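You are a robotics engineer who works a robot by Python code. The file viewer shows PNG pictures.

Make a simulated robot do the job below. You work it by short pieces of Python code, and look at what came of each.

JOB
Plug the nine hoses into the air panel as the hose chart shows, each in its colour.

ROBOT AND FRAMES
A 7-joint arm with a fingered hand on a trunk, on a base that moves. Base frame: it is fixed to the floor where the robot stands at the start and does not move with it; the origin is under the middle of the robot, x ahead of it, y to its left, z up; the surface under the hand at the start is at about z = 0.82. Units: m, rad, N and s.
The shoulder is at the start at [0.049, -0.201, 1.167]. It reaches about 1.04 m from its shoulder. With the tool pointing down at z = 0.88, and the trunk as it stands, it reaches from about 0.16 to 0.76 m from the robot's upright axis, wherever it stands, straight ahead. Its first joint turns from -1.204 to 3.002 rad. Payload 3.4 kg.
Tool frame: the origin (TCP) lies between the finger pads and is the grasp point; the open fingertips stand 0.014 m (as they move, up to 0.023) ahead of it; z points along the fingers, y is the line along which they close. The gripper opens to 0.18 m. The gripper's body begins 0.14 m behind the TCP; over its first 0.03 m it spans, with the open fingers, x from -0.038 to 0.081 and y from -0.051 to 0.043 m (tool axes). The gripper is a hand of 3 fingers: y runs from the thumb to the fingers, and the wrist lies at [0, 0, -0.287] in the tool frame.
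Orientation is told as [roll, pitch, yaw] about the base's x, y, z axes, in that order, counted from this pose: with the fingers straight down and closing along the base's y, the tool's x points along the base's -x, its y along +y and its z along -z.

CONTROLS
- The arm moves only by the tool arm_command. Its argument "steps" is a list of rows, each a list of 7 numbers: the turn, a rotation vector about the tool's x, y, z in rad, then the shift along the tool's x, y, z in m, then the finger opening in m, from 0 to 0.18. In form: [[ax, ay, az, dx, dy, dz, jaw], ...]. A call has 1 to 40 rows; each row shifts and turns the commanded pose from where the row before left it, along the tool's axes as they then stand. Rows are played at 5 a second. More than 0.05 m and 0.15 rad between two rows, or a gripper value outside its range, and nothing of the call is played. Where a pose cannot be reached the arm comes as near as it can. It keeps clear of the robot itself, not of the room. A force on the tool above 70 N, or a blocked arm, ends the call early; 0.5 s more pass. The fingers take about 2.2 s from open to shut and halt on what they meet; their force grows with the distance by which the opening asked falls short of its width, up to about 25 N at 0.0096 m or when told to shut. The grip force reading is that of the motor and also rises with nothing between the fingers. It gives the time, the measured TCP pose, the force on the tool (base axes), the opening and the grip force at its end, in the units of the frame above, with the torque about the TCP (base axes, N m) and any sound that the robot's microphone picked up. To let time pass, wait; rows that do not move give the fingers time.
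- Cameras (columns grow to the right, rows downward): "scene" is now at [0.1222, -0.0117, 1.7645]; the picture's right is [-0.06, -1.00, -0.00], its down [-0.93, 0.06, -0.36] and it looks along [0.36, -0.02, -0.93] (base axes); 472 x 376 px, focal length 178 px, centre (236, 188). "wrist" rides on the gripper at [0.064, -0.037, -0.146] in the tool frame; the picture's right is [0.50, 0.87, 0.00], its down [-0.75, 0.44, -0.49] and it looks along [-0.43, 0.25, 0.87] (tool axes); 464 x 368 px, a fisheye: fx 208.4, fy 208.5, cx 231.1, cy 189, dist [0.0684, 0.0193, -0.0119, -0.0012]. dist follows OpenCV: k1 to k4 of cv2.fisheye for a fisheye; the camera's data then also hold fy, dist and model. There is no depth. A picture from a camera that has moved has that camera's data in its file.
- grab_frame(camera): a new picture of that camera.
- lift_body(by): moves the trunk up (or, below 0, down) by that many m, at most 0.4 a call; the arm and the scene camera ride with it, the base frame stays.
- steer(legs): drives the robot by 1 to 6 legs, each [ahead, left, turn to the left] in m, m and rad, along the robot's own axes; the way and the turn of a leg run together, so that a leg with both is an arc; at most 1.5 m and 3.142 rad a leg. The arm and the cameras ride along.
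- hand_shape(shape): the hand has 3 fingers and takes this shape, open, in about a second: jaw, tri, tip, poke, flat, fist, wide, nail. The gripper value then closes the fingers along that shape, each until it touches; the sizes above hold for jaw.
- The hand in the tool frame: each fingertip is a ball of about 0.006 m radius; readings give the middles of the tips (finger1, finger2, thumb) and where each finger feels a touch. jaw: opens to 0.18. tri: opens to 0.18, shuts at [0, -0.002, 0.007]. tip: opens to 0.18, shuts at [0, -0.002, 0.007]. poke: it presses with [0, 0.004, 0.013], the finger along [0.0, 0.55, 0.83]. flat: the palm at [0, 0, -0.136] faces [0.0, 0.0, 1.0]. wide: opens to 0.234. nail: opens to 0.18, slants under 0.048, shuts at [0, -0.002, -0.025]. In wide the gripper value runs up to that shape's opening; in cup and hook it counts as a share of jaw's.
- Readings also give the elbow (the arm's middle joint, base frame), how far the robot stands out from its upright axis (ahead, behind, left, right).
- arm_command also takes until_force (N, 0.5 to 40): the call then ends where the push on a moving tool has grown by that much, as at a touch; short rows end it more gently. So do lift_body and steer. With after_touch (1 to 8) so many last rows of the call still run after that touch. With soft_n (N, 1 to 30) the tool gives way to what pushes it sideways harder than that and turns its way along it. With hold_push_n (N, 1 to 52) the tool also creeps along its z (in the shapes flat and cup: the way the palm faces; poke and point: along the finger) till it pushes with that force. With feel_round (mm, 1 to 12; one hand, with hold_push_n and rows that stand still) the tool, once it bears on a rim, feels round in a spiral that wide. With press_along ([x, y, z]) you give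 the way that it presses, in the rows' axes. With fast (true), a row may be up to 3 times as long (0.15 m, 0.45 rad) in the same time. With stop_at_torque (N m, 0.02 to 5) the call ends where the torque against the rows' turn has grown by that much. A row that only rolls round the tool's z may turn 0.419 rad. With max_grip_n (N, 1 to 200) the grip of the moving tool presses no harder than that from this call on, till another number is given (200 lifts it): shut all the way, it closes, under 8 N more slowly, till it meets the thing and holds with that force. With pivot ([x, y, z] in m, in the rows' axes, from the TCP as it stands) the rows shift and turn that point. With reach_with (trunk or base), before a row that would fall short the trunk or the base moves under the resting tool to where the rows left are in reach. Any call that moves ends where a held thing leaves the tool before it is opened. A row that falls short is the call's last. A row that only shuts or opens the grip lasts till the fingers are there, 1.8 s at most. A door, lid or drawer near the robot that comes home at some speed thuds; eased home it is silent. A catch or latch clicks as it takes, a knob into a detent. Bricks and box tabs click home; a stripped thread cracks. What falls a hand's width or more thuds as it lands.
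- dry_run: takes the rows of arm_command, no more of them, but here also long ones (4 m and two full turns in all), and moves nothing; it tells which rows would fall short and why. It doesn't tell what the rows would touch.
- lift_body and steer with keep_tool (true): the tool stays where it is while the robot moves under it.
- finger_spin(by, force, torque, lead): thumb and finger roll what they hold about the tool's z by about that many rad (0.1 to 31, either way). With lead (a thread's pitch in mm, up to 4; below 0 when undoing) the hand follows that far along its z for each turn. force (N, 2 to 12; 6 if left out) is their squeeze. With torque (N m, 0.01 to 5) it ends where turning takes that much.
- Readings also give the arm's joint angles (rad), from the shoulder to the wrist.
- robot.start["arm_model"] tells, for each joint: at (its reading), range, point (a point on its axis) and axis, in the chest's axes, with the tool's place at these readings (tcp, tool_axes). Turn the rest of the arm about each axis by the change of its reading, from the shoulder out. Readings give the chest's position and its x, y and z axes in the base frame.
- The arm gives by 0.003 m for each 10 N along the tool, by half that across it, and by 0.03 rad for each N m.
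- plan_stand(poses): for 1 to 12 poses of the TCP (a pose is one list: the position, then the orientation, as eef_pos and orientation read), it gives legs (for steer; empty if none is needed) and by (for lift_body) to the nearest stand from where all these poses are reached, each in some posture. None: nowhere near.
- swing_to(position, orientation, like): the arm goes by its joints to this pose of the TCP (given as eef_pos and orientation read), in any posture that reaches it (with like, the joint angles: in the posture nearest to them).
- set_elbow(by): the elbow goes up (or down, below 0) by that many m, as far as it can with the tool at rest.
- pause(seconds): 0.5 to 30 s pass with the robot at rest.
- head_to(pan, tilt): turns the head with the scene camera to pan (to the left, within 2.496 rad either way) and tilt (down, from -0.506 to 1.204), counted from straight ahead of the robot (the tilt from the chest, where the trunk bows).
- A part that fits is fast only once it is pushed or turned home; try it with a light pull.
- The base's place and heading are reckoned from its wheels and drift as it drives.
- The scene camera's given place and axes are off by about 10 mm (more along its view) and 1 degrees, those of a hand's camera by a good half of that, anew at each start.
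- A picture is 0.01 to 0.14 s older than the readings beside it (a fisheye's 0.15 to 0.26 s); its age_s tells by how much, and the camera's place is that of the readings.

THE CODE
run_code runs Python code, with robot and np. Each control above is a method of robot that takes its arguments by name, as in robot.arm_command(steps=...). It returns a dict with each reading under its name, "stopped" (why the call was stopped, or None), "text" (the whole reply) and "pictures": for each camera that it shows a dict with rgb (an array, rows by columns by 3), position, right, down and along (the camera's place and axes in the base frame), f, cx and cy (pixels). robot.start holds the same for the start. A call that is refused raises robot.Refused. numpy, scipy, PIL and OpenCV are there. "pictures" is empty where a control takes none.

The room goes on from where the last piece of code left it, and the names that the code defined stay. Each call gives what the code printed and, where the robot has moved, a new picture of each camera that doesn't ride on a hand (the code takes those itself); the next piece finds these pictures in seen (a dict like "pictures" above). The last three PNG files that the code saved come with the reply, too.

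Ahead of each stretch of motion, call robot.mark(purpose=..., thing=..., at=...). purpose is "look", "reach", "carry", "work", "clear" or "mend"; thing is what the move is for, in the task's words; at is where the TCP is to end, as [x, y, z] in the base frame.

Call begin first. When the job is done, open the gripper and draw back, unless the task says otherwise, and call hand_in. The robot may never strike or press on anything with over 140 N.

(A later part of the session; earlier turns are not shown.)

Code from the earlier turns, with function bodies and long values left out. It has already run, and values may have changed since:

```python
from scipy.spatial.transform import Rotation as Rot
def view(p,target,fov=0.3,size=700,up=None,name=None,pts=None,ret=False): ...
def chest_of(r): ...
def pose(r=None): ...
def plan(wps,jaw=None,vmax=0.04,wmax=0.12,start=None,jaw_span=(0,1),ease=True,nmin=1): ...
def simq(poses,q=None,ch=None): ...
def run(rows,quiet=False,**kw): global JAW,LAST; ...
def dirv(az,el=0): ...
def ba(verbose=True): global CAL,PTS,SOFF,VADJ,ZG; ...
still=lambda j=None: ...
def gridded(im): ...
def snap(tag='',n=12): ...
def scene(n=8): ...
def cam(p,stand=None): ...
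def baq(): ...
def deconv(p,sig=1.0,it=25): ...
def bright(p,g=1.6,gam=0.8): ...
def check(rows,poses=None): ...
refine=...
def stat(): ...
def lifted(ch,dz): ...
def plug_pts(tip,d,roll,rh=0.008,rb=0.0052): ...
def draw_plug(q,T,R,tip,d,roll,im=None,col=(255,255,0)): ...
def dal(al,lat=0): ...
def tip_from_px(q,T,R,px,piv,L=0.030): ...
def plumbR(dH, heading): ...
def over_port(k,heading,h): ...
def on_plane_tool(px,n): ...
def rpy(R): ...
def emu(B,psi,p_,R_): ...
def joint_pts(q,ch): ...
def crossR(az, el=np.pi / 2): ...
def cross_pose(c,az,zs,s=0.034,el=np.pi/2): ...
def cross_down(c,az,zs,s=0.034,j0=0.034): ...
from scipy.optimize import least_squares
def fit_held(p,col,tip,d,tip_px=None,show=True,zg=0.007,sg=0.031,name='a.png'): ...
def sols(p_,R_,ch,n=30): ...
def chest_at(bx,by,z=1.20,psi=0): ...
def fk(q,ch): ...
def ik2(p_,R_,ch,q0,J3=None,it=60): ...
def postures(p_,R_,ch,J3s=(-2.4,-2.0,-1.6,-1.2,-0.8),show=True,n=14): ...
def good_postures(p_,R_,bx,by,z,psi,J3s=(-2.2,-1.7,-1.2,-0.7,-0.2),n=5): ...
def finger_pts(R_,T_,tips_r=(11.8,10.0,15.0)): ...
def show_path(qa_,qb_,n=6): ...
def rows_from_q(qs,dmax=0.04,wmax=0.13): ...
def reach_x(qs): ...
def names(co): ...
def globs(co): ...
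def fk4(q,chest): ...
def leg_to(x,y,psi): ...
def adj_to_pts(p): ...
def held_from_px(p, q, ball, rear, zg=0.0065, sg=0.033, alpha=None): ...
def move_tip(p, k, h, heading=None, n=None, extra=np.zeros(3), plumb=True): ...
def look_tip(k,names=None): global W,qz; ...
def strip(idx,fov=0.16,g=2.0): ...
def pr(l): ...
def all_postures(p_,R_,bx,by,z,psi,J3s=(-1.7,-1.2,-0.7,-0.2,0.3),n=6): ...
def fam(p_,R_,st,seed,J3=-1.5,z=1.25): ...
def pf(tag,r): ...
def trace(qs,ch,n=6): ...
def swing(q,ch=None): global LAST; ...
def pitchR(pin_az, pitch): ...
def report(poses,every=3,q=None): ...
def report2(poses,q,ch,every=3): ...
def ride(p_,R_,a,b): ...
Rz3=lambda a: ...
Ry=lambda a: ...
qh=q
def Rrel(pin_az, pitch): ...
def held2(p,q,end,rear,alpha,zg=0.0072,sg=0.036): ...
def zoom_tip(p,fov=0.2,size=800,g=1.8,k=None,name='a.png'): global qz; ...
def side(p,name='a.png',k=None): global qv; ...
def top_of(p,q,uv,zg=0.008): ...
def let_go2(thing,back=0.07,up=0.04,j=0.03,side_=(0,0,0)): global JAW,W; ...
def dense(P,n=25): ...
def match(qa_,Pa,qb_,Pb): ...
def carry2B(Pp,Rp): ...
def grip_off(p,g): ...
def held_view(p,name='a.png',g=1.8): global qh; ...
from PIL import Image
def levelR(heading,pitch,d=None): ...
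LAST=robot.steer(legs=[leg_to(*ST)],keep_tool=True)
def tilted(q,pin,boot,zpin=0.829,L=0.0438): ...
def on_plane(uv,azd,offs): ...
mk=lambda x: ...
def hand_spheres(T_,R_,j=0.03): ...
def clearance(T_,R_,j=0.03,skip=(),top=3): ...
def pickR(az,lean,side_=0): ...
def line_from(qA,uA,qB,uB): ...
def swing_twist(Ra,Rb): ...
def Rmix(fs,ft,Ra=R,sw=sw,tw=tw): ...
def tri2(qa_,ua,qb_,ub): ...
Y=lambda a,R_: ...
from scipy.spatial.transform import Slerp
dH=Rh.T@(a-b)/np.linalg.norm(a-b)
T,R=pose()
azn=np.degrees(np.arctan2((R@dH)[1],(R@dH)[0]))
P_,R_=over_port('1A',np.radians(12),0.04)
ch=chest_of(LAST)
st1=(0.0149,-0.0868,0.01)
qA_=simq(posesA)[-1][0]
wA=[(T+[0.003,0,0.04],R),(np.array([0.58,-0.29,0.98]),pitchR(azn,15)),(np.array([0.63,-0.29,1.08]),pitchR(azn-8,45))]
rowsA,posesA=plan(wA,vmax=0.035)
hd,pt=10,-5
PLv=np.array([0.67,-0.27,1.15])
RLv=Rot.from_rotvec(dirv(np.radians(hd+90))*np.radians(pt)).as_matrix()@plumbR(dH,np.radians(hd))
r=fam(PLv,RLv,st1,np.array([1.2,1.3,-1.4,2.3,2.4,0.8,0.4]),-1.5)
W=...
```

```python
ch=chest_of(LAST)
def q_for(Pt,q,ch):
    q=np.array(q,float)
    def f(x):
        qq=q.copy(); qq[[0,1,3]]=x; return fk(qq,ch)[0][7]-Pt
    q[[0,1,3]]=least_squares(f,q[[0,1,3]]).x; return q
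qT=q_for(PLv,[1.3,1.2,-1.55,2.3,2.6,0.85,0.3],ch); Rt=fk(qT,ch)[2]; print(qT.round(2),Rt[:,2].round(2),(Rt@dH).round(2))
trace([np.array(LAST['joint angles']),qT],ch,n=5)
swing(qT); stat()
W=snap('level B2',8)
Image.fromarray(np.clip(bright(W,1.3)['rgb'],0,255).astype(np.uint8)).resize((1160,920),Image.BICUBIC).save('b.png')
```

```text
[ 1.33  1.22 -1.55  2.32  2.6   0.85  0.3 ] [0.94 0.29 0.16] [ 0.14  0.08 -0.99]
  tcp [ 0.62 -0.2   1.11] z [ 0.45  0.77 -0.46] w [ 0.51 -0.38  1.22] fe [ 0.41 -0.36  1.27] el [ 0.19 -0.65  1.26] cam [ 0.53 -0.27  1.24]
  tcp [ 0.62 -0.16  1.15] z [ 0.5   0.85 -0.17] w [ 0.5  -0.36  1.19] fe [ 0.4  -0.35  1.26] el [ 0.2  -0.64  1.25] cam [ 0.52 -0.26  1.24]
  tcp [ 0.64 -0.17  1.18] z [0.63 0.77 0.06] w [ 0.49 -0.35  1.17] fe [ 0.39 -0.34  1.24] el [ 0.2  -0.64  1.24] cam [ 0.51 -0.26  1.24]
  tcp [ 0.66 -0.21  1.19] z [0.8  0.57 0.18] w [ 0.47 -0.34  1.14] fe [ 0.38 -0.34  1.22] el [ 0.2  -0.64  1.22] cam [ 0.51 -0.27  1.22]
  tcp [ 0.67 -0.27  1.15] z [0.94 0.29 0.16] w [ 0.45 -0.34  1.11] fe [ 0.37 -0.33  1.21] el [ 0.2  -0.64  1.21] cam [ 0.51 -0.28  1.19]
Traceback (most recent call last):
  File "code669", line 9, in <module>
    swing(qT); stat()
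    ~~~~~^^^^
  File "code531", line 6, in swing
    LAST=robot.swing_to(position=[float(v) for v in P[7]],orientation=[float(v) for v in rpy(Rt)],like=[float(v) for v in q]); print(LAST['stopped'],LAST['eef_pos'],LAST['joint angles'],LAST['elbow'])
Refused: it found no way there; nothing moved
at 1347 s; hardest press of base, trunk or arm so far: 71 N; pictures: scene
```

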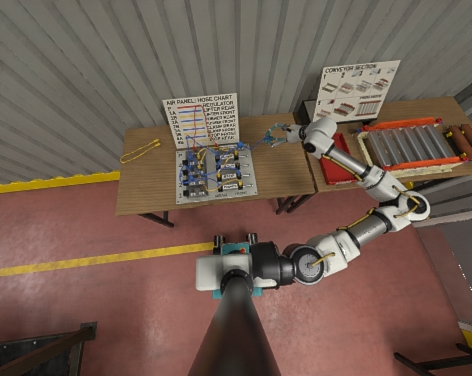

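```python
q0=np.array(LAST['joint angles'])
for qq in ([1.3,1.2,-1.55,2.3,2.6,0.85,0.3],[1.3,1.2,-1.55,2.3,2.3,0.7,0.7],[1.3,1.2,-1.55,2.3,2.0,0.6,1.0]):
    qT=q_for(PLv,qq,ch); Rt=fk(qT,ch)[2]; print(qT.round(2),Rt[:,2].round(2),(Rt@dH).round(2))
    rows,poses=rows_from_q([q0,qT]); print(len(rows),robot.dry_run(steps=rows[:40])['text'][:600])
print([ (a['range']) for a in robot.start['arm_model']['joints']] if 'joints' in robot.start['arm_model'] else robot.start['arm_model'].keys())
```

```text
[ 1.33  1.22 -1.55  2.32  2.6   0.85  0.3 ] [0.94 0.29 0.16] [ 0.14  0.08 -0.99]
14 every row is in reach
fingertips at the last pose, as now bent (base frame): [[0.679, -0.276, 1.153], [0.68, -0.276, 1.142], [0.675, -0.257, 1.149]]
[ 1.27  1.26 -1.55  2.26  2.3   0.7   0.7 ] [0.88 0.42 0.22] [ 0.12  0.25 -0.96]
13 every row is in reach
fingertips at the last pose, as now bent (base frame): [[0.679, -0.276, 1.153], [0.68, -0.274, 1.142], [0.672, -0.257, 1.151]]
[ 1.22  1.28 -1.55  2.2   2.    0.6   1.  ] [0.82 0.52 0.25] [ 0.11  0.29 -0.95]
12 every row is in reach
fingertips at the last pose, as now bent (base frame): [[0.679, -0.276, 1.153], [0.68, -0.273, 1.142], [0.67, -0.258, 1.152]]
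dict_keys(['at', 'range', 'point', 'axis', 'slides', 'tcp', 'tool_axes'])
at 1347 s; hardest press of base, trunk or arm so far: 71 N; pictures: scene
```

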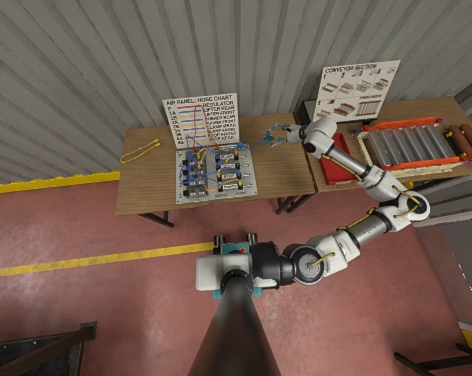

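```python
qT=q_for(PLv,[1.3,1.2,-1.55,2.3,2.35,0.8,0.6],ch); Tn0=fk(q0,ch)[0][7]
qs=[q0]+[q_for(Tn0+(PLv-Tn0)*f+np.array([0,0.07,0.0])*np.sin(np.pi*f),q0+(qT-q0)*f,ch) for f in np.linspace(0,1,9)[1:]]
print(np.round(qs,2))
rows,poses=rows_from_q(qs,wmax=0.11); report(poses,every=2)
if check(rows,poses):
    run(rows+[still()],quiet=True); stat(); print(LAST['joint angles'],LAST['elbow'])
    W=snap('level B2',8)
    Image.fromarray(np.clip(bright(W,1.3)['rgb'],0,255).astype(np.uint8)).resize((1160,920),Image.BICUBIC).save('b.png')
```

```text
[[ 1.71  1.26 -1.6   2.11  1.66 -0.83  1.49]
 [ 1.65  1.28 -1.6   2.11  1.75 -0.63  1.38]
 [ 1.58  1.28 -1.59  2.12  1.83 -0.42  1.27]
 [ 1.5   1.28 -1.58  2.13  1.92 -0.22  1.16]
 [ 1.43  1.27 -1.58  2.16  2.01 -0.02  1.05]
 [ 1.37  1.27 -1.57  2.18  2.09  0.19  0.93]
 [ 1.31  1.26 -1.56  2.22  2.18  0.39  0.82]
 [ 1.28  1.25 -1.56  2.25  2.26  0.6   0.71]
 [ 1.26  1.23 -1.55  2.28  2.35  0.8   0.6 ]]
0 tcp [0.63, -0.28, 1.08] q [1.66, 1.26, -1.57, 2.09, 1.69, -0.8, 1.45] e0.000 el [0.19, -0.65, 1.26] fe [0.42, -0.38, 1.29] w [0.53, -0.42, 1.24]
2 tcp [0.64, -0.26, 1.09] q [1.55, 1.28, -1.49, 2.09, 1.76, -0.64, 1.35] e0.000 el [0.19, -0.65, 1.25] fe [0.42, -0.38, 1.27] w [0.53, -0.42, 1.22]
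4 tcp [0.64, -0.23, 1.1] q [1.42, 1.28, -1.42, 2.1, 1.84, -0.44, 1.24] e0.000 el [0.18, -0.65, 1.23] fe [0.42, -0.38, 1.25] w [0.52, -0.41, 1.19]
6 tcp [0.65, -0.22, 1.11] q [1.27, 1.27, -1.35, 2.12, 1.89, -0.22, 1.14] e0.000 el [0.18, -0.65, 1.22] fe [0.41, -0.38, 1.22] w [0.52, -0.4, 1.16]
8 tcp [0.65, -0.21, 1.12] q [1.34, 1.27, -1.53, 2.16, 1.92, 0.08, 1.1] e0.000 el [0.18, -0.65, 1.22] fe [0.4, -0.37, 1.19] w [0.5, -0.39, 1.13]
10 tcp [0.66, -0.22, 1.13] q [1.36, 1.26, -1.62, 2.2, 2.09, 0.33, 0.92] e0.000 el [0.19, -0.65, 1.22] fe [0.39, -0.36, 1.18] w [0.49, -0.38, 1.11]
12 tcp [0.67, -0.24, 1.14] q [1.32, 1.26, -1.6, 2.23, 2.22, 0.56, 0.77] e0.000 el [0.19, -0.65, 1.21] fe [0.38, -0.35, 1.17] w [0.47, -0.37, 1.1]
14 tcp [0.67, -0.27, 1.15] q [1.27, 1.24, -1.57, 2.27, 2.33, 0.78, 0.63] e0.000 el [0.19, -0.64, 1.2] fe [0.37, -0.34, 1.17] w [0.46, -0.36, 1.09]
15 tcp [0.67, -0.27, 1.15] q [1.25, 1.23, -1.55, 2.27, 2.34, 0.79, 0.62] e0.000 el [0.19, -0.64, 1.2] fe [0.37, -0.34, 1.17] w [0.46, -0.36, 1.09]
16 every row is in reach | model: end [ 1.25  1.23 -1.55  2.27  2.34  0.79  0.62] err 0.0000
None w 0.0188 10.0 F [0.5, -0.4, 0.0] [[0.0055, 0.0034, 0.0056], [-0.0066, 0.003, 0.0047], [0.0003, -0.0145, 0.0054]] touch [[0.0055, 0.0024, 0.0062], [-0.006, 0.0028, 0.0045], [0.0001, -0.0122, 0.0057]] pinch [ 0.6797 -0.2701  1.1463] None
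[1.339, 1.237, -1.614, 2.292, 2.368, 0.808, 0.606] [0.1963, -0.641, 1.2037]
at 1351 s; hardest press of base, trunk or arm so far: 71 N; pictures: scene, b.png
```

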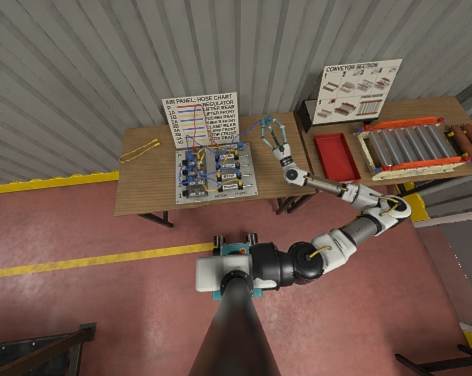

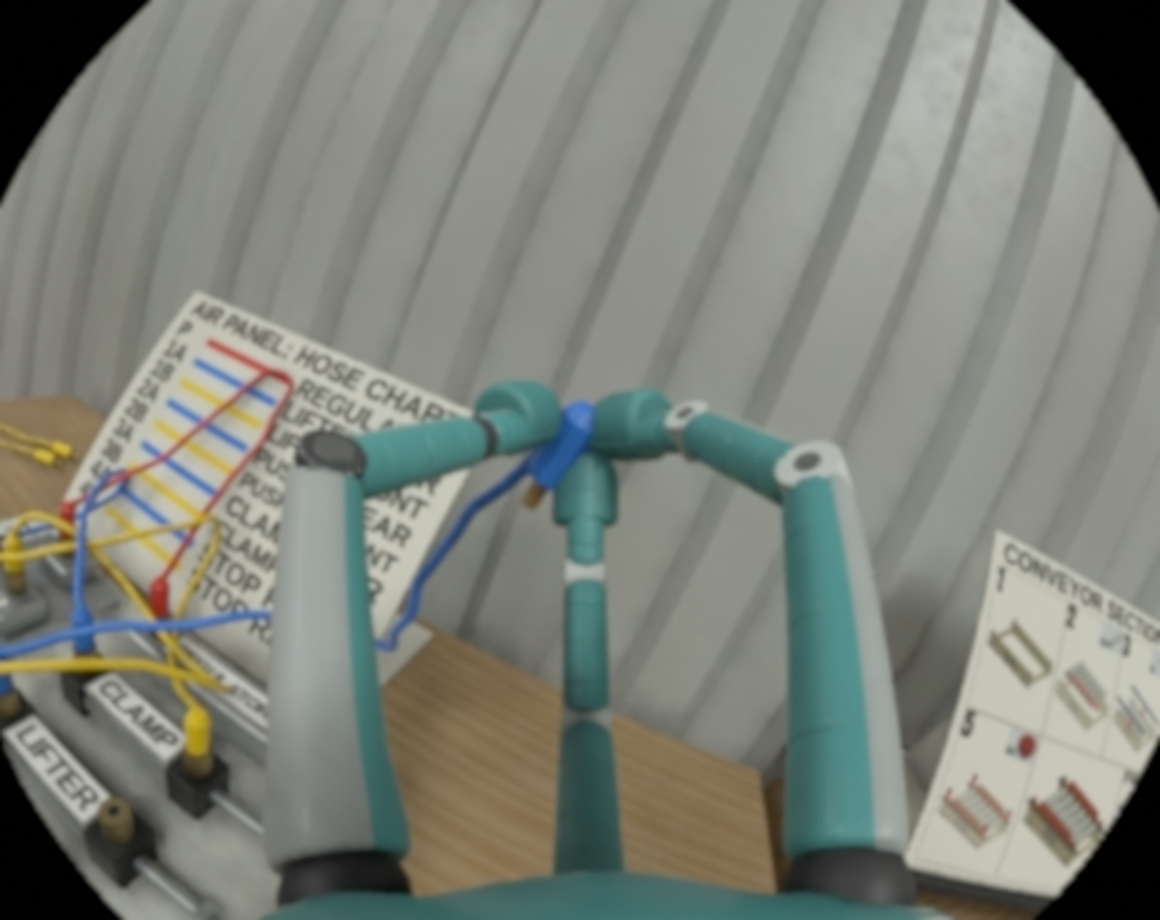

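```python
T,R=pose(); print(R[:,2].round(2))
Rn=Rot.from_rotvec(dirv(np.radians(110))*np.radians(7)).as_matrix()@R
rows,poses=plan([(T+[0.0,0,0.035],Rn)],vmax=0.03); report(poses)
if check(rows,poses):
    run(rows,quiet=True); print(LAST['joint angles'])
    LAST=robot.steer(legs=[leg_to(-0.27,0.30,0.0)]); print(LAST['stopped'],LAST['robot x, y, heading'],LAST['eef_pos'],LAST['joint angles']); stat()
    CUR=14; SOFF[CUR]=np.zeros(3)
    W=snap('rode B2',8)
    Image.fromarray(np.clip(bright(W,1.3)['rgb'],0,255).astype(np.uint8)).resize((1160,920),Image.BICUBIC).save('b.png')
    S=scene(12)
    qs_=view(bright(deconv(cam(S),0.8,10),1.3),[0.50,0.06,0.98],fov=0.55,size=1000,ret=True)
    Image.fromarray(gridded(qs_['rgb'])).save('a.png')
```

```text
[0.9  0.36 0.24]
0 tcp [0.67, -0.27, 1.16] q [1.42, 1.27, -1.6, 2.3, 2.56, 0.73, 0.51] e0.000 el [0.19, -0.65, 1.22] fe [0.38, -0.35, 1.21] w [0.46, -0.36, 1.12]
1 tcp [0.67, -0.27, 1.18] q [1.55, 1.29, -1.62, 2.3, 2.79, 0.67, 0.39] e0.000 el [0.18, -0.65, 1.24] fe [0.39, -0.36, 1.25] w [0.46, -0.36, 1.15]
2 every row is in reach | model: end [ 1.55  1.29 -1.62  2.3   2.79  0.67  0.39] err 0.0000
[1.606, 1.286, -1.658, 2.32, 2.815, 0.693, 0.377]
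None [-0.2717, 0.2955, -0.007] [0.3893, 0.1019, 1.1828] [1.606, 1.286, -1.658, 2.32, 2.813, 0.691, 0.377]
None w 0.0178 9.7 F [-0.1, -0.2, 0.5] [[0.0046, 0.0057, 0.0043], [-0.0049, 0.0057, 0.0041], [-0.0008, -0.0142, 0.0052]] touch [[0.0029, 0.0037, 0.0053], [-0.0044, 0.0035, 0.0044], [-0.0007, -0.0101, 0.0061]] pinch [0.3949 0.1053 1.182 ] None
at 1356 s; hardest press of base, trunk or arm so far: 71 N; pictures: scene, b.png, a.png
```

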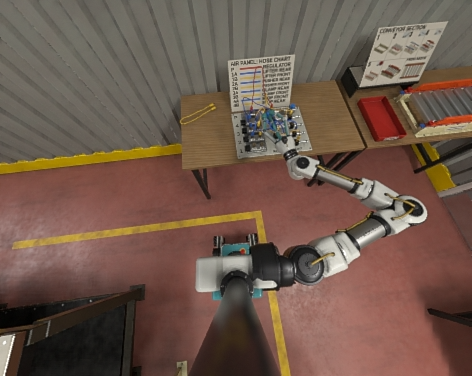

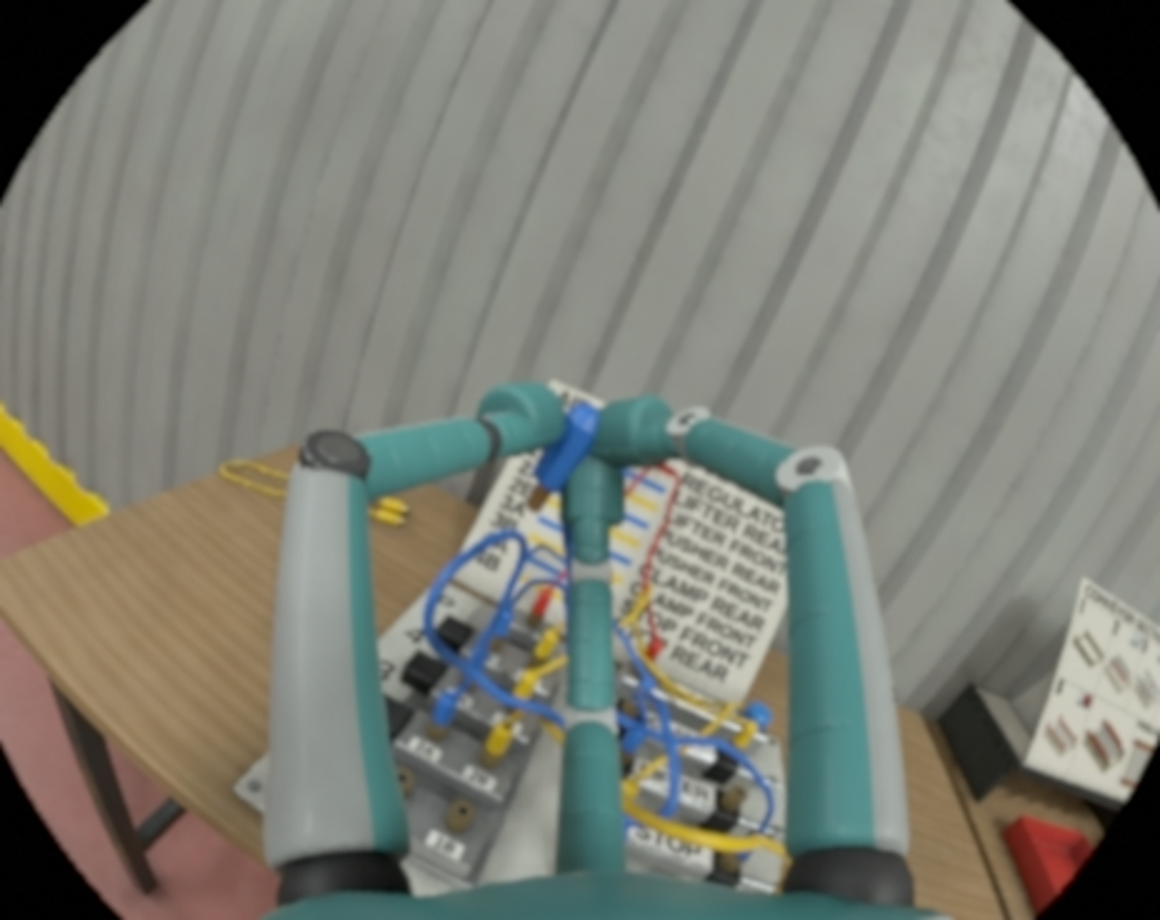

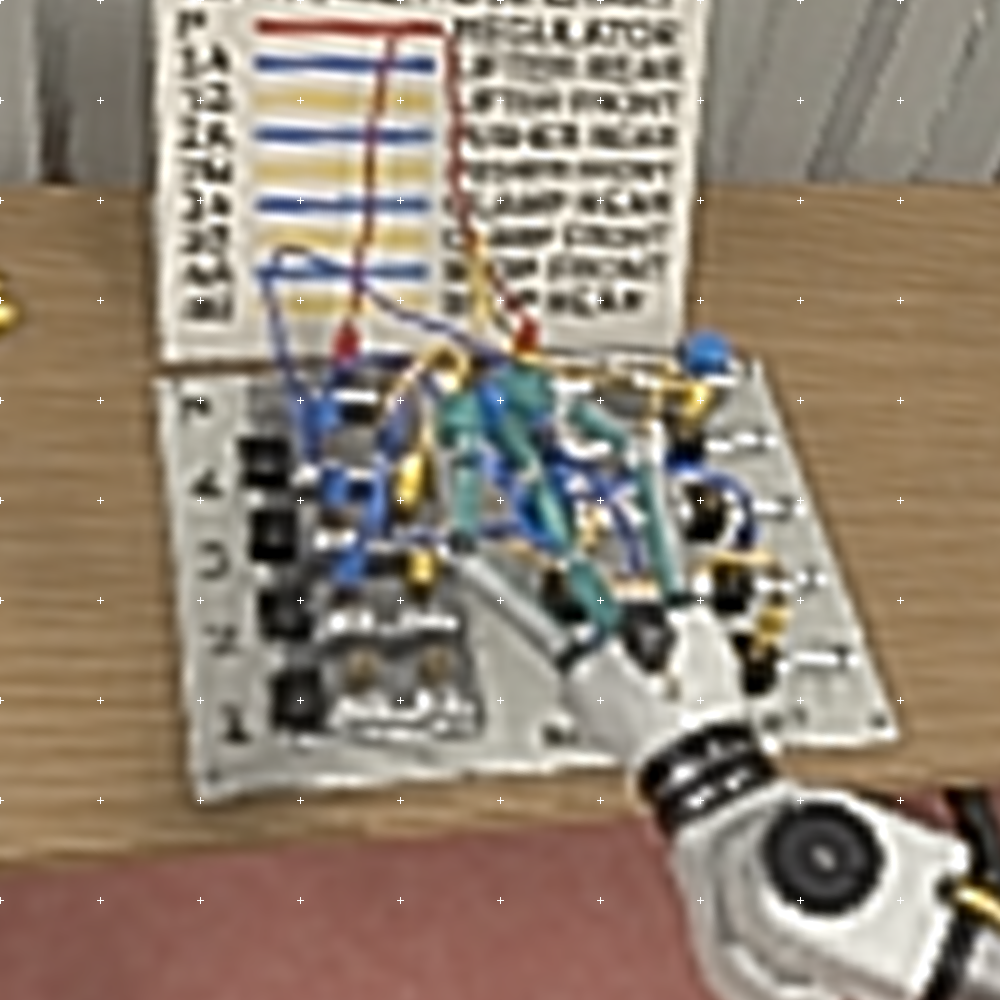

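```python
W=snap('rode B2',24); refine(W,['1A','1B','LF'],search=0.014)
qw=view(bright(deconv(cam(W),0.9,12),1.4),[0.53,0.03,0.96],fov=0.95,size=1100,up=[0,0,1],ret=True,pts=[(np.array(PTS[k]),0.003) for k in ['LR','LF','1A','1B']])
Image.fromarray(gridded(qw['rgb'])).save('a.png')
```

```text
ports ['1B'] adj [-0.   4.3  0.   2.4  0.   1.1] rms px 0.14
at 1356 s; hardest press of base, trunk or arm so far: 71 N; pictures: a.png
```

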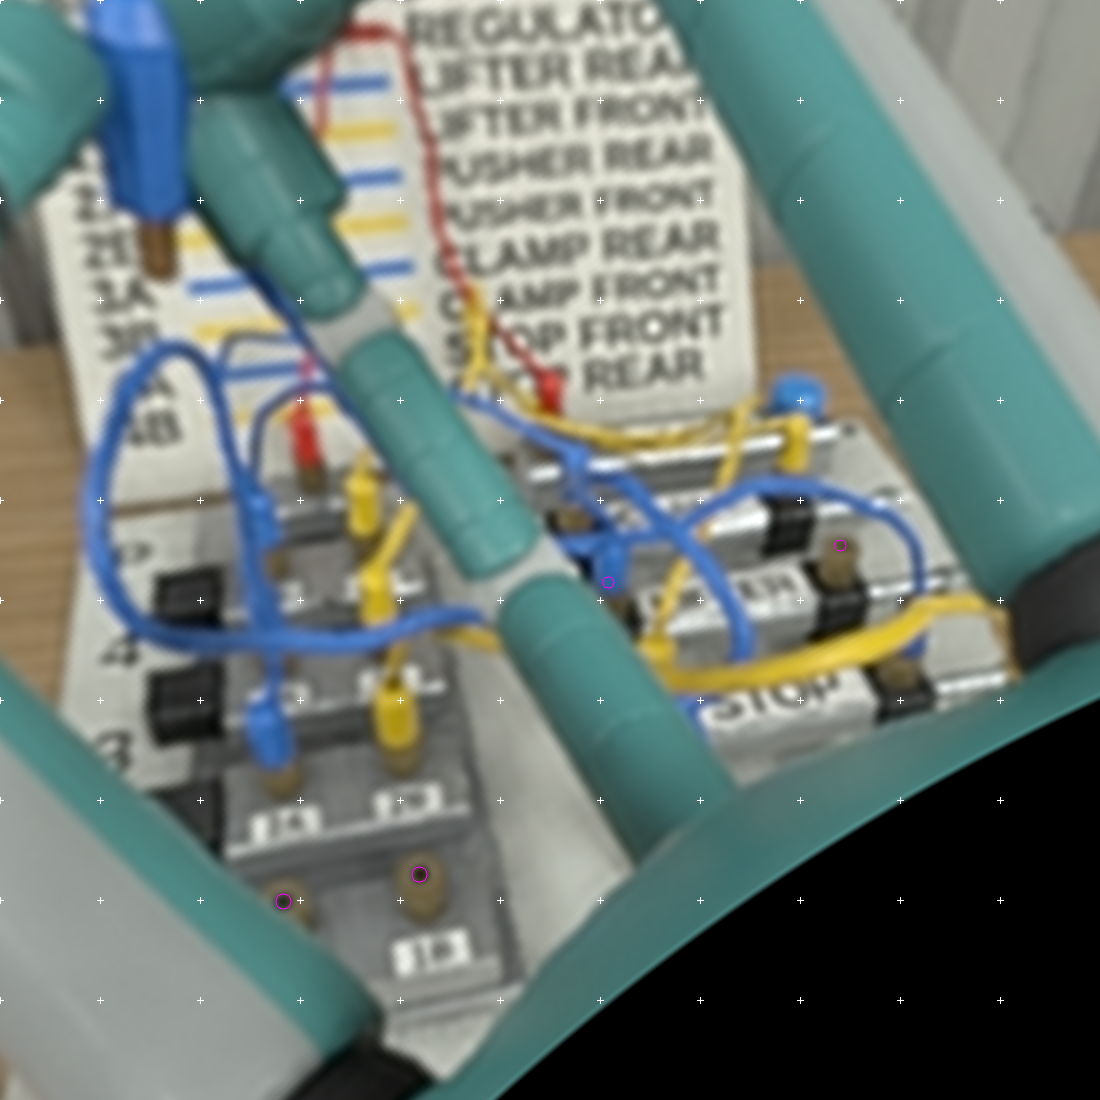

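```python
adj_to_pts(W)
P_,R_=over_port('1A',np.radians(12),0.035)
T,R=pose(); sl=Slerp([0,1],Rot.from_matrix([R,R_]))
rows,poses=plan([(np.array([0.355,0.13,1.11]),sl(0.5).as_matrix()),(np.array([0.36,0.14,1.01]),R_),(P_+[-0.04,-0.003,0.012],R_),(P_,R_)],vmax=0.025); report(poses)
if check(rows,poses):
    run(rows+[still()]*2,quiet=True); stat(); print(LAST['joint angles'],LAST['elbow'])
    W=snap('over 1A',16); refine(W,['1A','1B','LF'],search=0.008)
    held_view(W)
    Image.fromarray(np.clip(bright(W,1.3)['rgb'],0,255).astype(np.uint8)).resize((1160,920),Image.BICUBIC).save('b.png')
```

```text
ports shifted [ 0.1 -5.3 -0.2]
0 tcp [0.38, 0.11, 1.18] q [1.6, 1.28, -1.68, 2.32, 2.8, 0.71, 0.39] e0.000 el [-0.1, -0.27, 1.24] fe [0.1, 0.03, 1.25] w [0.17, 0.03, 1.15]
3 tcp [0.36, 0.13, 1.12] q [1.51, 1.22, -1.72, 2.41, 2.75, 0.92, 0.29] e0.000 el [-0.08, -0.26, 1.22] fe [0.07, 0.06, 1.21] w [0.13, 0.06, 1.11]
6 tcp [0.36, 0.14, 1.05] q [1.33, 1.12, -1.71, 2.36, 2.65, 1.05, 0.23] e0.000 el [-0.06, -0.24, 1.18] fe [0.07, 0.09, 1.15] w [0.13, 0.08, 1.05]
9 tcp [0.37, 0.13, 0.98] q [1.14, 1.04, -1.65, 2.24, 2.53, 1.06, 0.22] e0.000 el [-0.05, -0.23, 1.14] fe [0.09, 0.1, 1.09] w [0.14, 0.09, 0.98]
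12 tcp [0.43, 0.13, 0.95] q [1.06, 0.96, -1.56, 2.03, 2.48, 0.94, 0.27] e0.000 el [-0.03, -0.21, 1.11] fe [0.14, 0.1, 1.06] w [0.2, 0.08, 0.95]
13 tcp [0.43, 0.13, 0.95] q [1.05, 0.94, -1.53, 2.0, 2.49, 0.92, 0.26] e0.000 el [-0.03, -0.2, 1.11] fe [0.15, 0.1, 1.06] w [0.21, 0.08, 0.95]
14 every row is in reach | model: end [ 1.05  0.94 -1.53  2.    2.49  0.92  0.26] err 0.0000
None w 0.0179 9.4 F [-0.56, -0.12, 0.3] [[0.0046, 0.0057, 0.0043], [-0.0035, 0.0075, 0.0043], [-0.0008, -0.0142, 0.0052]] touch [[0.0038, 0.0036, 0.0062], [-0.0034, 0.0047, 0.004], [0.0002, -0.0106, 0.0064]] pinch [0.4386 0.1337 0.9481] None
[1.262, 0.922, -1.798, 2.026, 2.494, 1.028, 0.372] [-0.002, -0.1943, 1.1469]
ports ['1A'] adj [-0.3  0.2 -0.4  0.2  0.5  0.2] rms px 0.04
model tip px [500. 778.] top px [500. 147.]
at 1359 s; hardest press of base, trunk or arm so far: 71 N; pictures: scene, a.png, b.png
```

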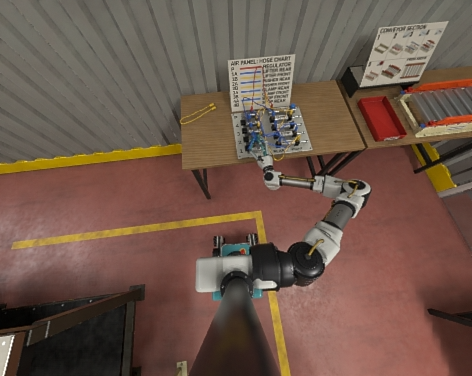

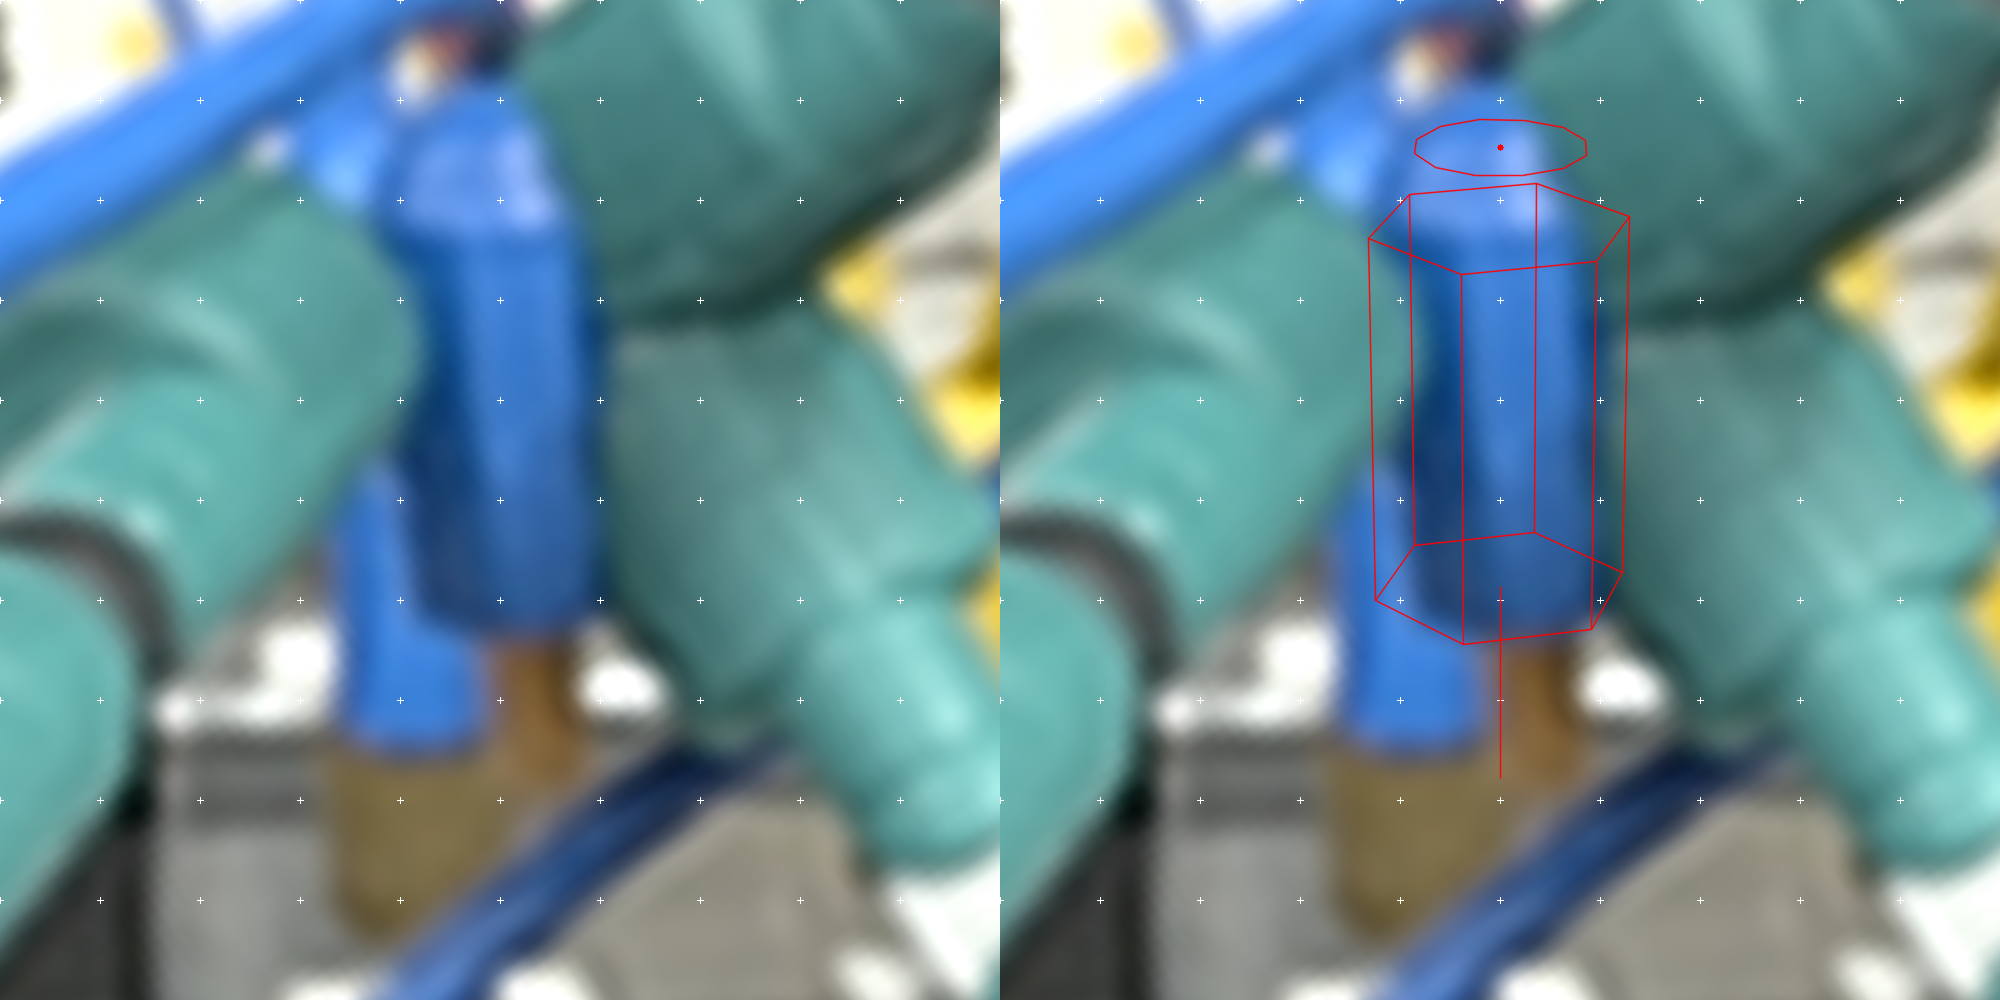

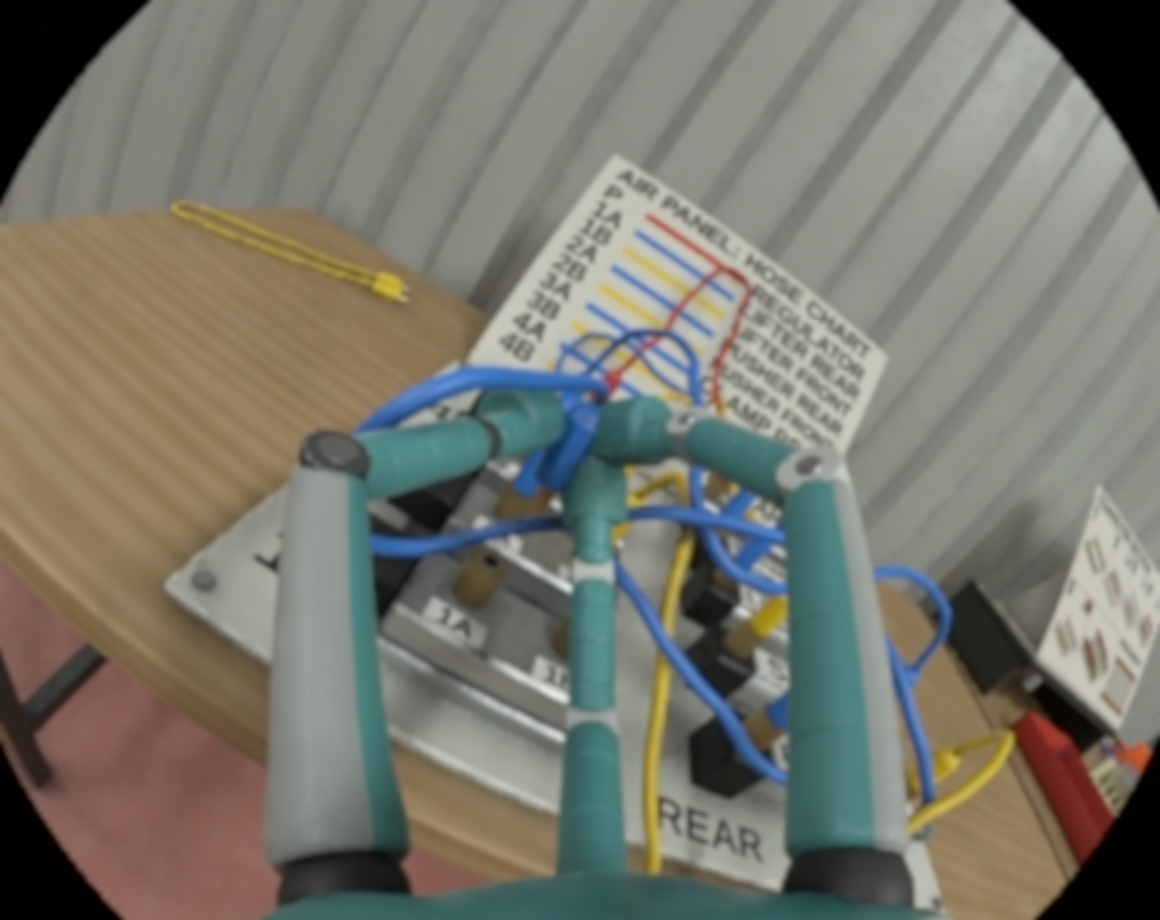

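```python
W=snap('over 1A',32); refine(W,['1A'],search=0.004)
qw=view(bright(deconv(cam(W),0.9,12),1.4),[0.45,0.10,0.93],fov=1.5,size=1200,up=[0,0,1],ret=True,pts=[(np.array(PTS[k]),0.003) for k in ['LR','PR','2A','2B','1A','1B']])
Image.fromarray(gridded(qw['rgb'])).save('a.png')
S=scene(32)
qs_=view(bright(deconv(cam(S),0.8,15),1.3),[0.45,0.05,0.93],fov=0.42,size=1100,ret=True,pts=[(np.array(PTS[k])+[0,0,0.029],0.003) for k in ['LR','PR','2A','2B','SF','PF']])
Image.fromarray(gridded(qs_['rgb'])).save('b.png'); print(LAST['contact_force'],LAST['wrist_torque'])
```

```text
ports ['1A'] adj [-0.3  0.2 -0.4  0.2  0.5  0.2] rms px 0.04
[-0.6, -0.2, -0.5] [0.01, 0.0, 0.0]
at 1359 s; hardest press of base, trunk or arm so far: 71 N; pictures: a.png, b.png
```

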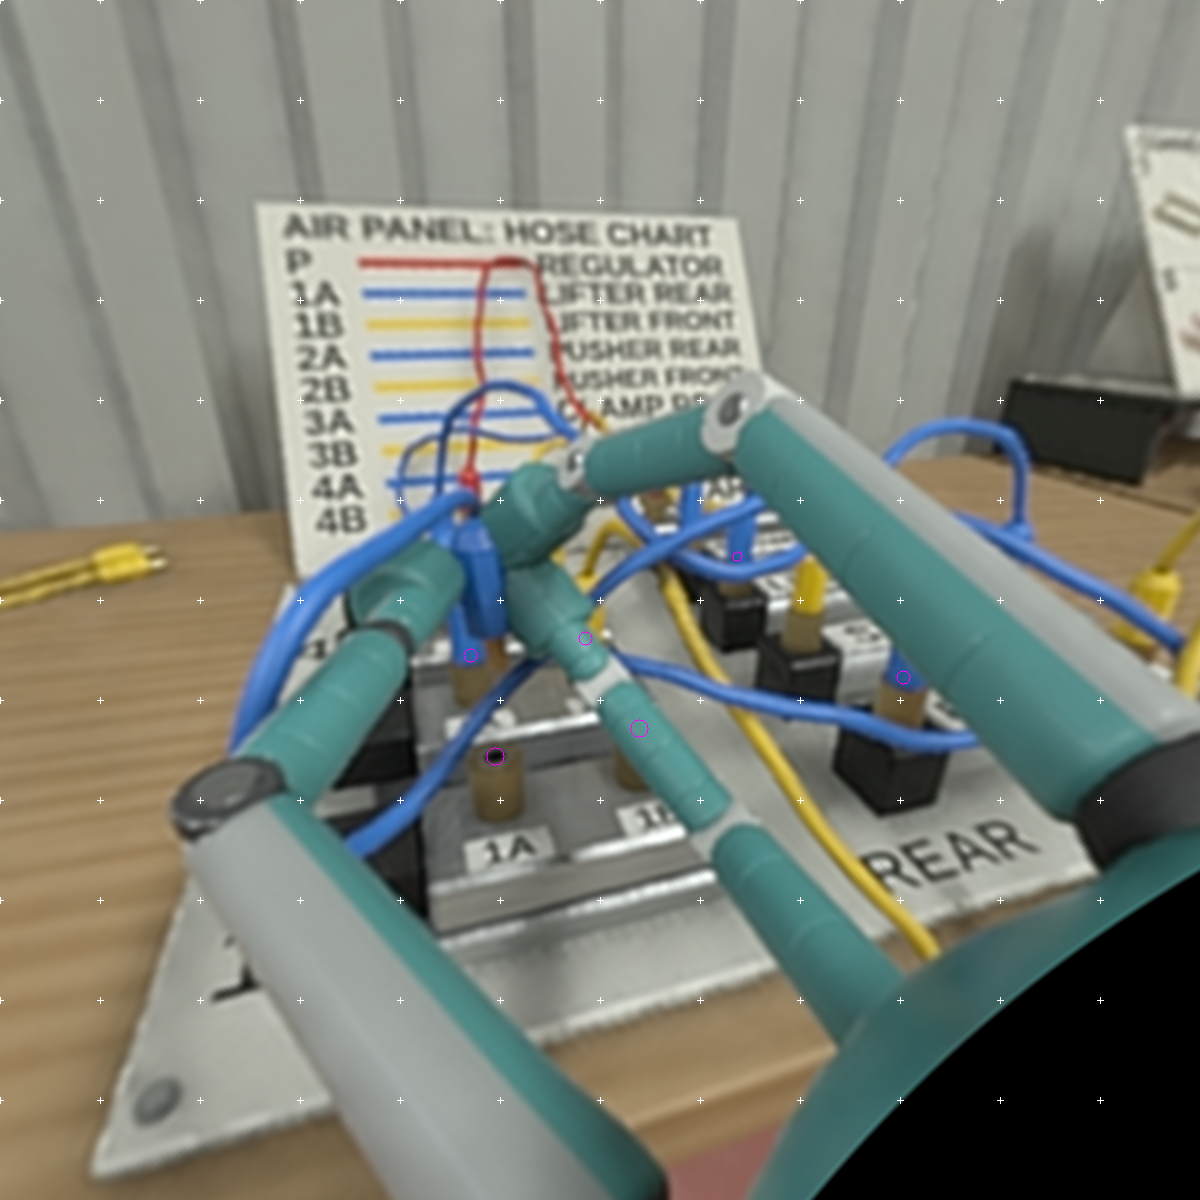

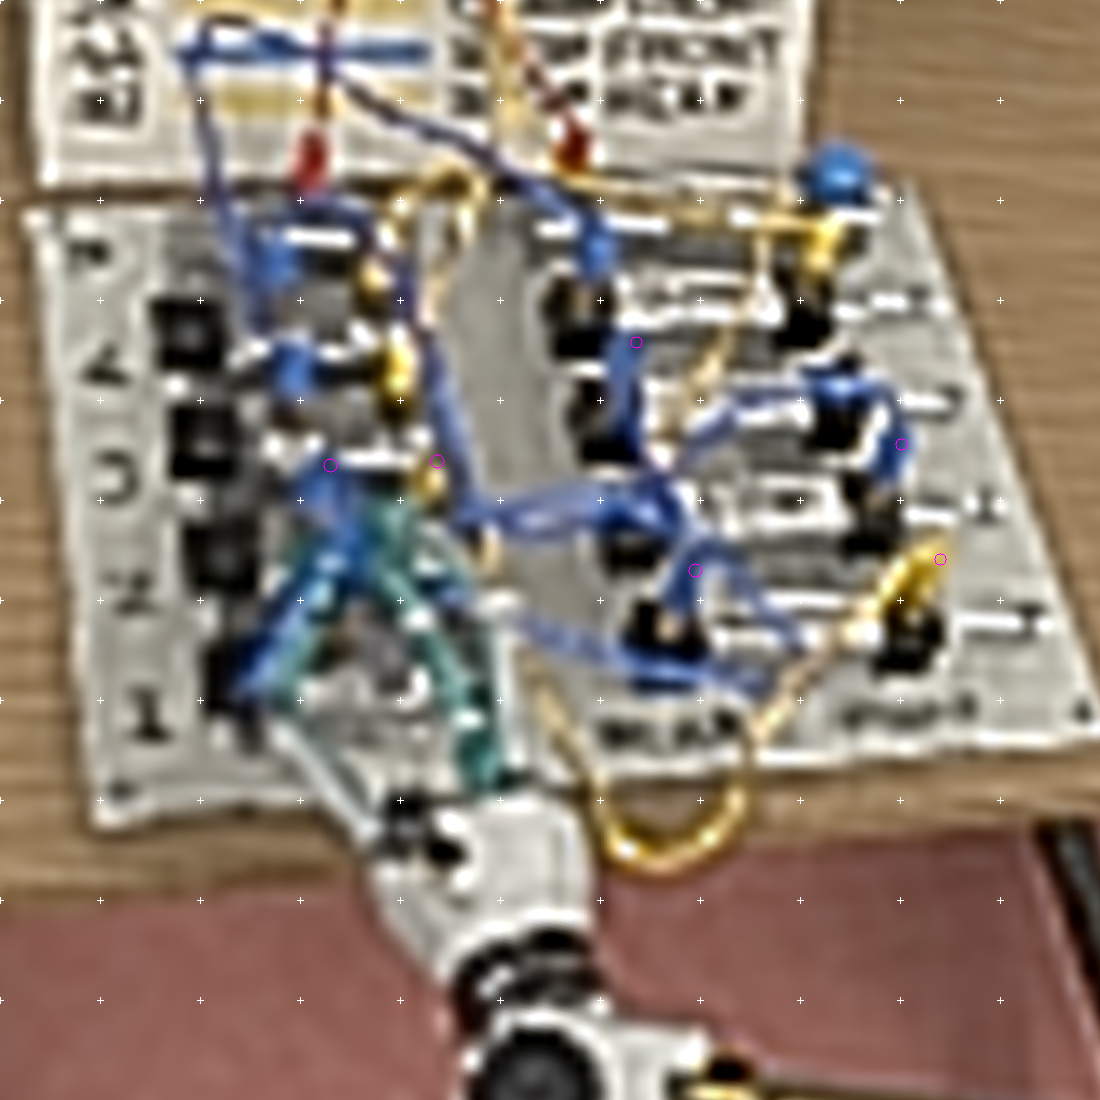

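```python
for al in (84,90,96): held2(W,qh,(545,768),(470,122),al,zg=0.006,sg=0.032)
```

```text
tip [-33.2  -0.8   9.3] az 174.3 len 46.6 tip-port [-2.  -3.5 34.5] dir [ 0.125 -0.101 -0.987]
tip [-31.2  -1.6   6. ] az 175.5 len 43.6 tip-port [-5.5 -3.3 36.6] dir [ 0.018 -0.103 -0.995]
tip [-29.1  -2.4   2.7] az 176.7 len 41.4 tip-port [-8.9 -3.1 38.6] dir [-0.088 -0.104 -0.991]
at 1359 s; hardest press of base, trunk or arm so far: 71 N; pictures: none, as the robot has not moved
```

```python
tipH,dH=held2(W,qh,(545,768),(470,122),89.5,zg=0.006,sg=0.032)
rows,Tn,Rn=move_tip(W,'1A',0.004,heading=np.radians(9))
print(clearance(Tn-[0,0,0.0175],Rn,0.015,skip=('1A',)))
rows,poses=plan([(Tn,Rn)],vmax=0.009,wmax=0.05)
if check(rows,poses):
    run(rows+[still()]*2,quiet=True,until_force=3); stat()
    W=snap('at 1A',16); refine(W,['1A'],search=0.003)
    side(W)
    Image.fromarray(np.clip(bright(W,1.3)['rgb'],0,255).astype(np.uint8)).resize((1160,920),Image.BICUBIC).save('b.png')
```

```text
tip [-31.3  -1.5   6.3] az 175.4 len 43.9 tip-port [-5.2 -3.3 36.4] dir [ 0.027 -0.103 -0.994]
[(2.4, 'valve1', 'f2d'), (19.9, '1B', 'f2d'), (41.2, 'valve2', 'f2d')]
6 every row is in reach | model: end [ 0.98  0.89 -1.52  1.94  2.45  0.97  0.38] err 0.0000
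None w 0.0151 7.1 F [-0.44, 0.63, 0.89] [[0.0044, 0.0055, 0.0051], [-0.003, 0.0066, 0.0052], [-0.0011, -0.0148, 0.0069]] touch [[0.0033, 0.0038, 0.0056], None, [-0.0003, -0.0114, 0.0067]] pinch [0.4436 0.1341 0.9154] None
no ports
hole px [450. 643.] per mm [[-0.4, -5.9], [-10.9, 0.2], [0.0, -9.2]]
at 1362 s; hardest press of base, trunk or arm so far: 71 N; pictures: scene, a.png, b.png
```

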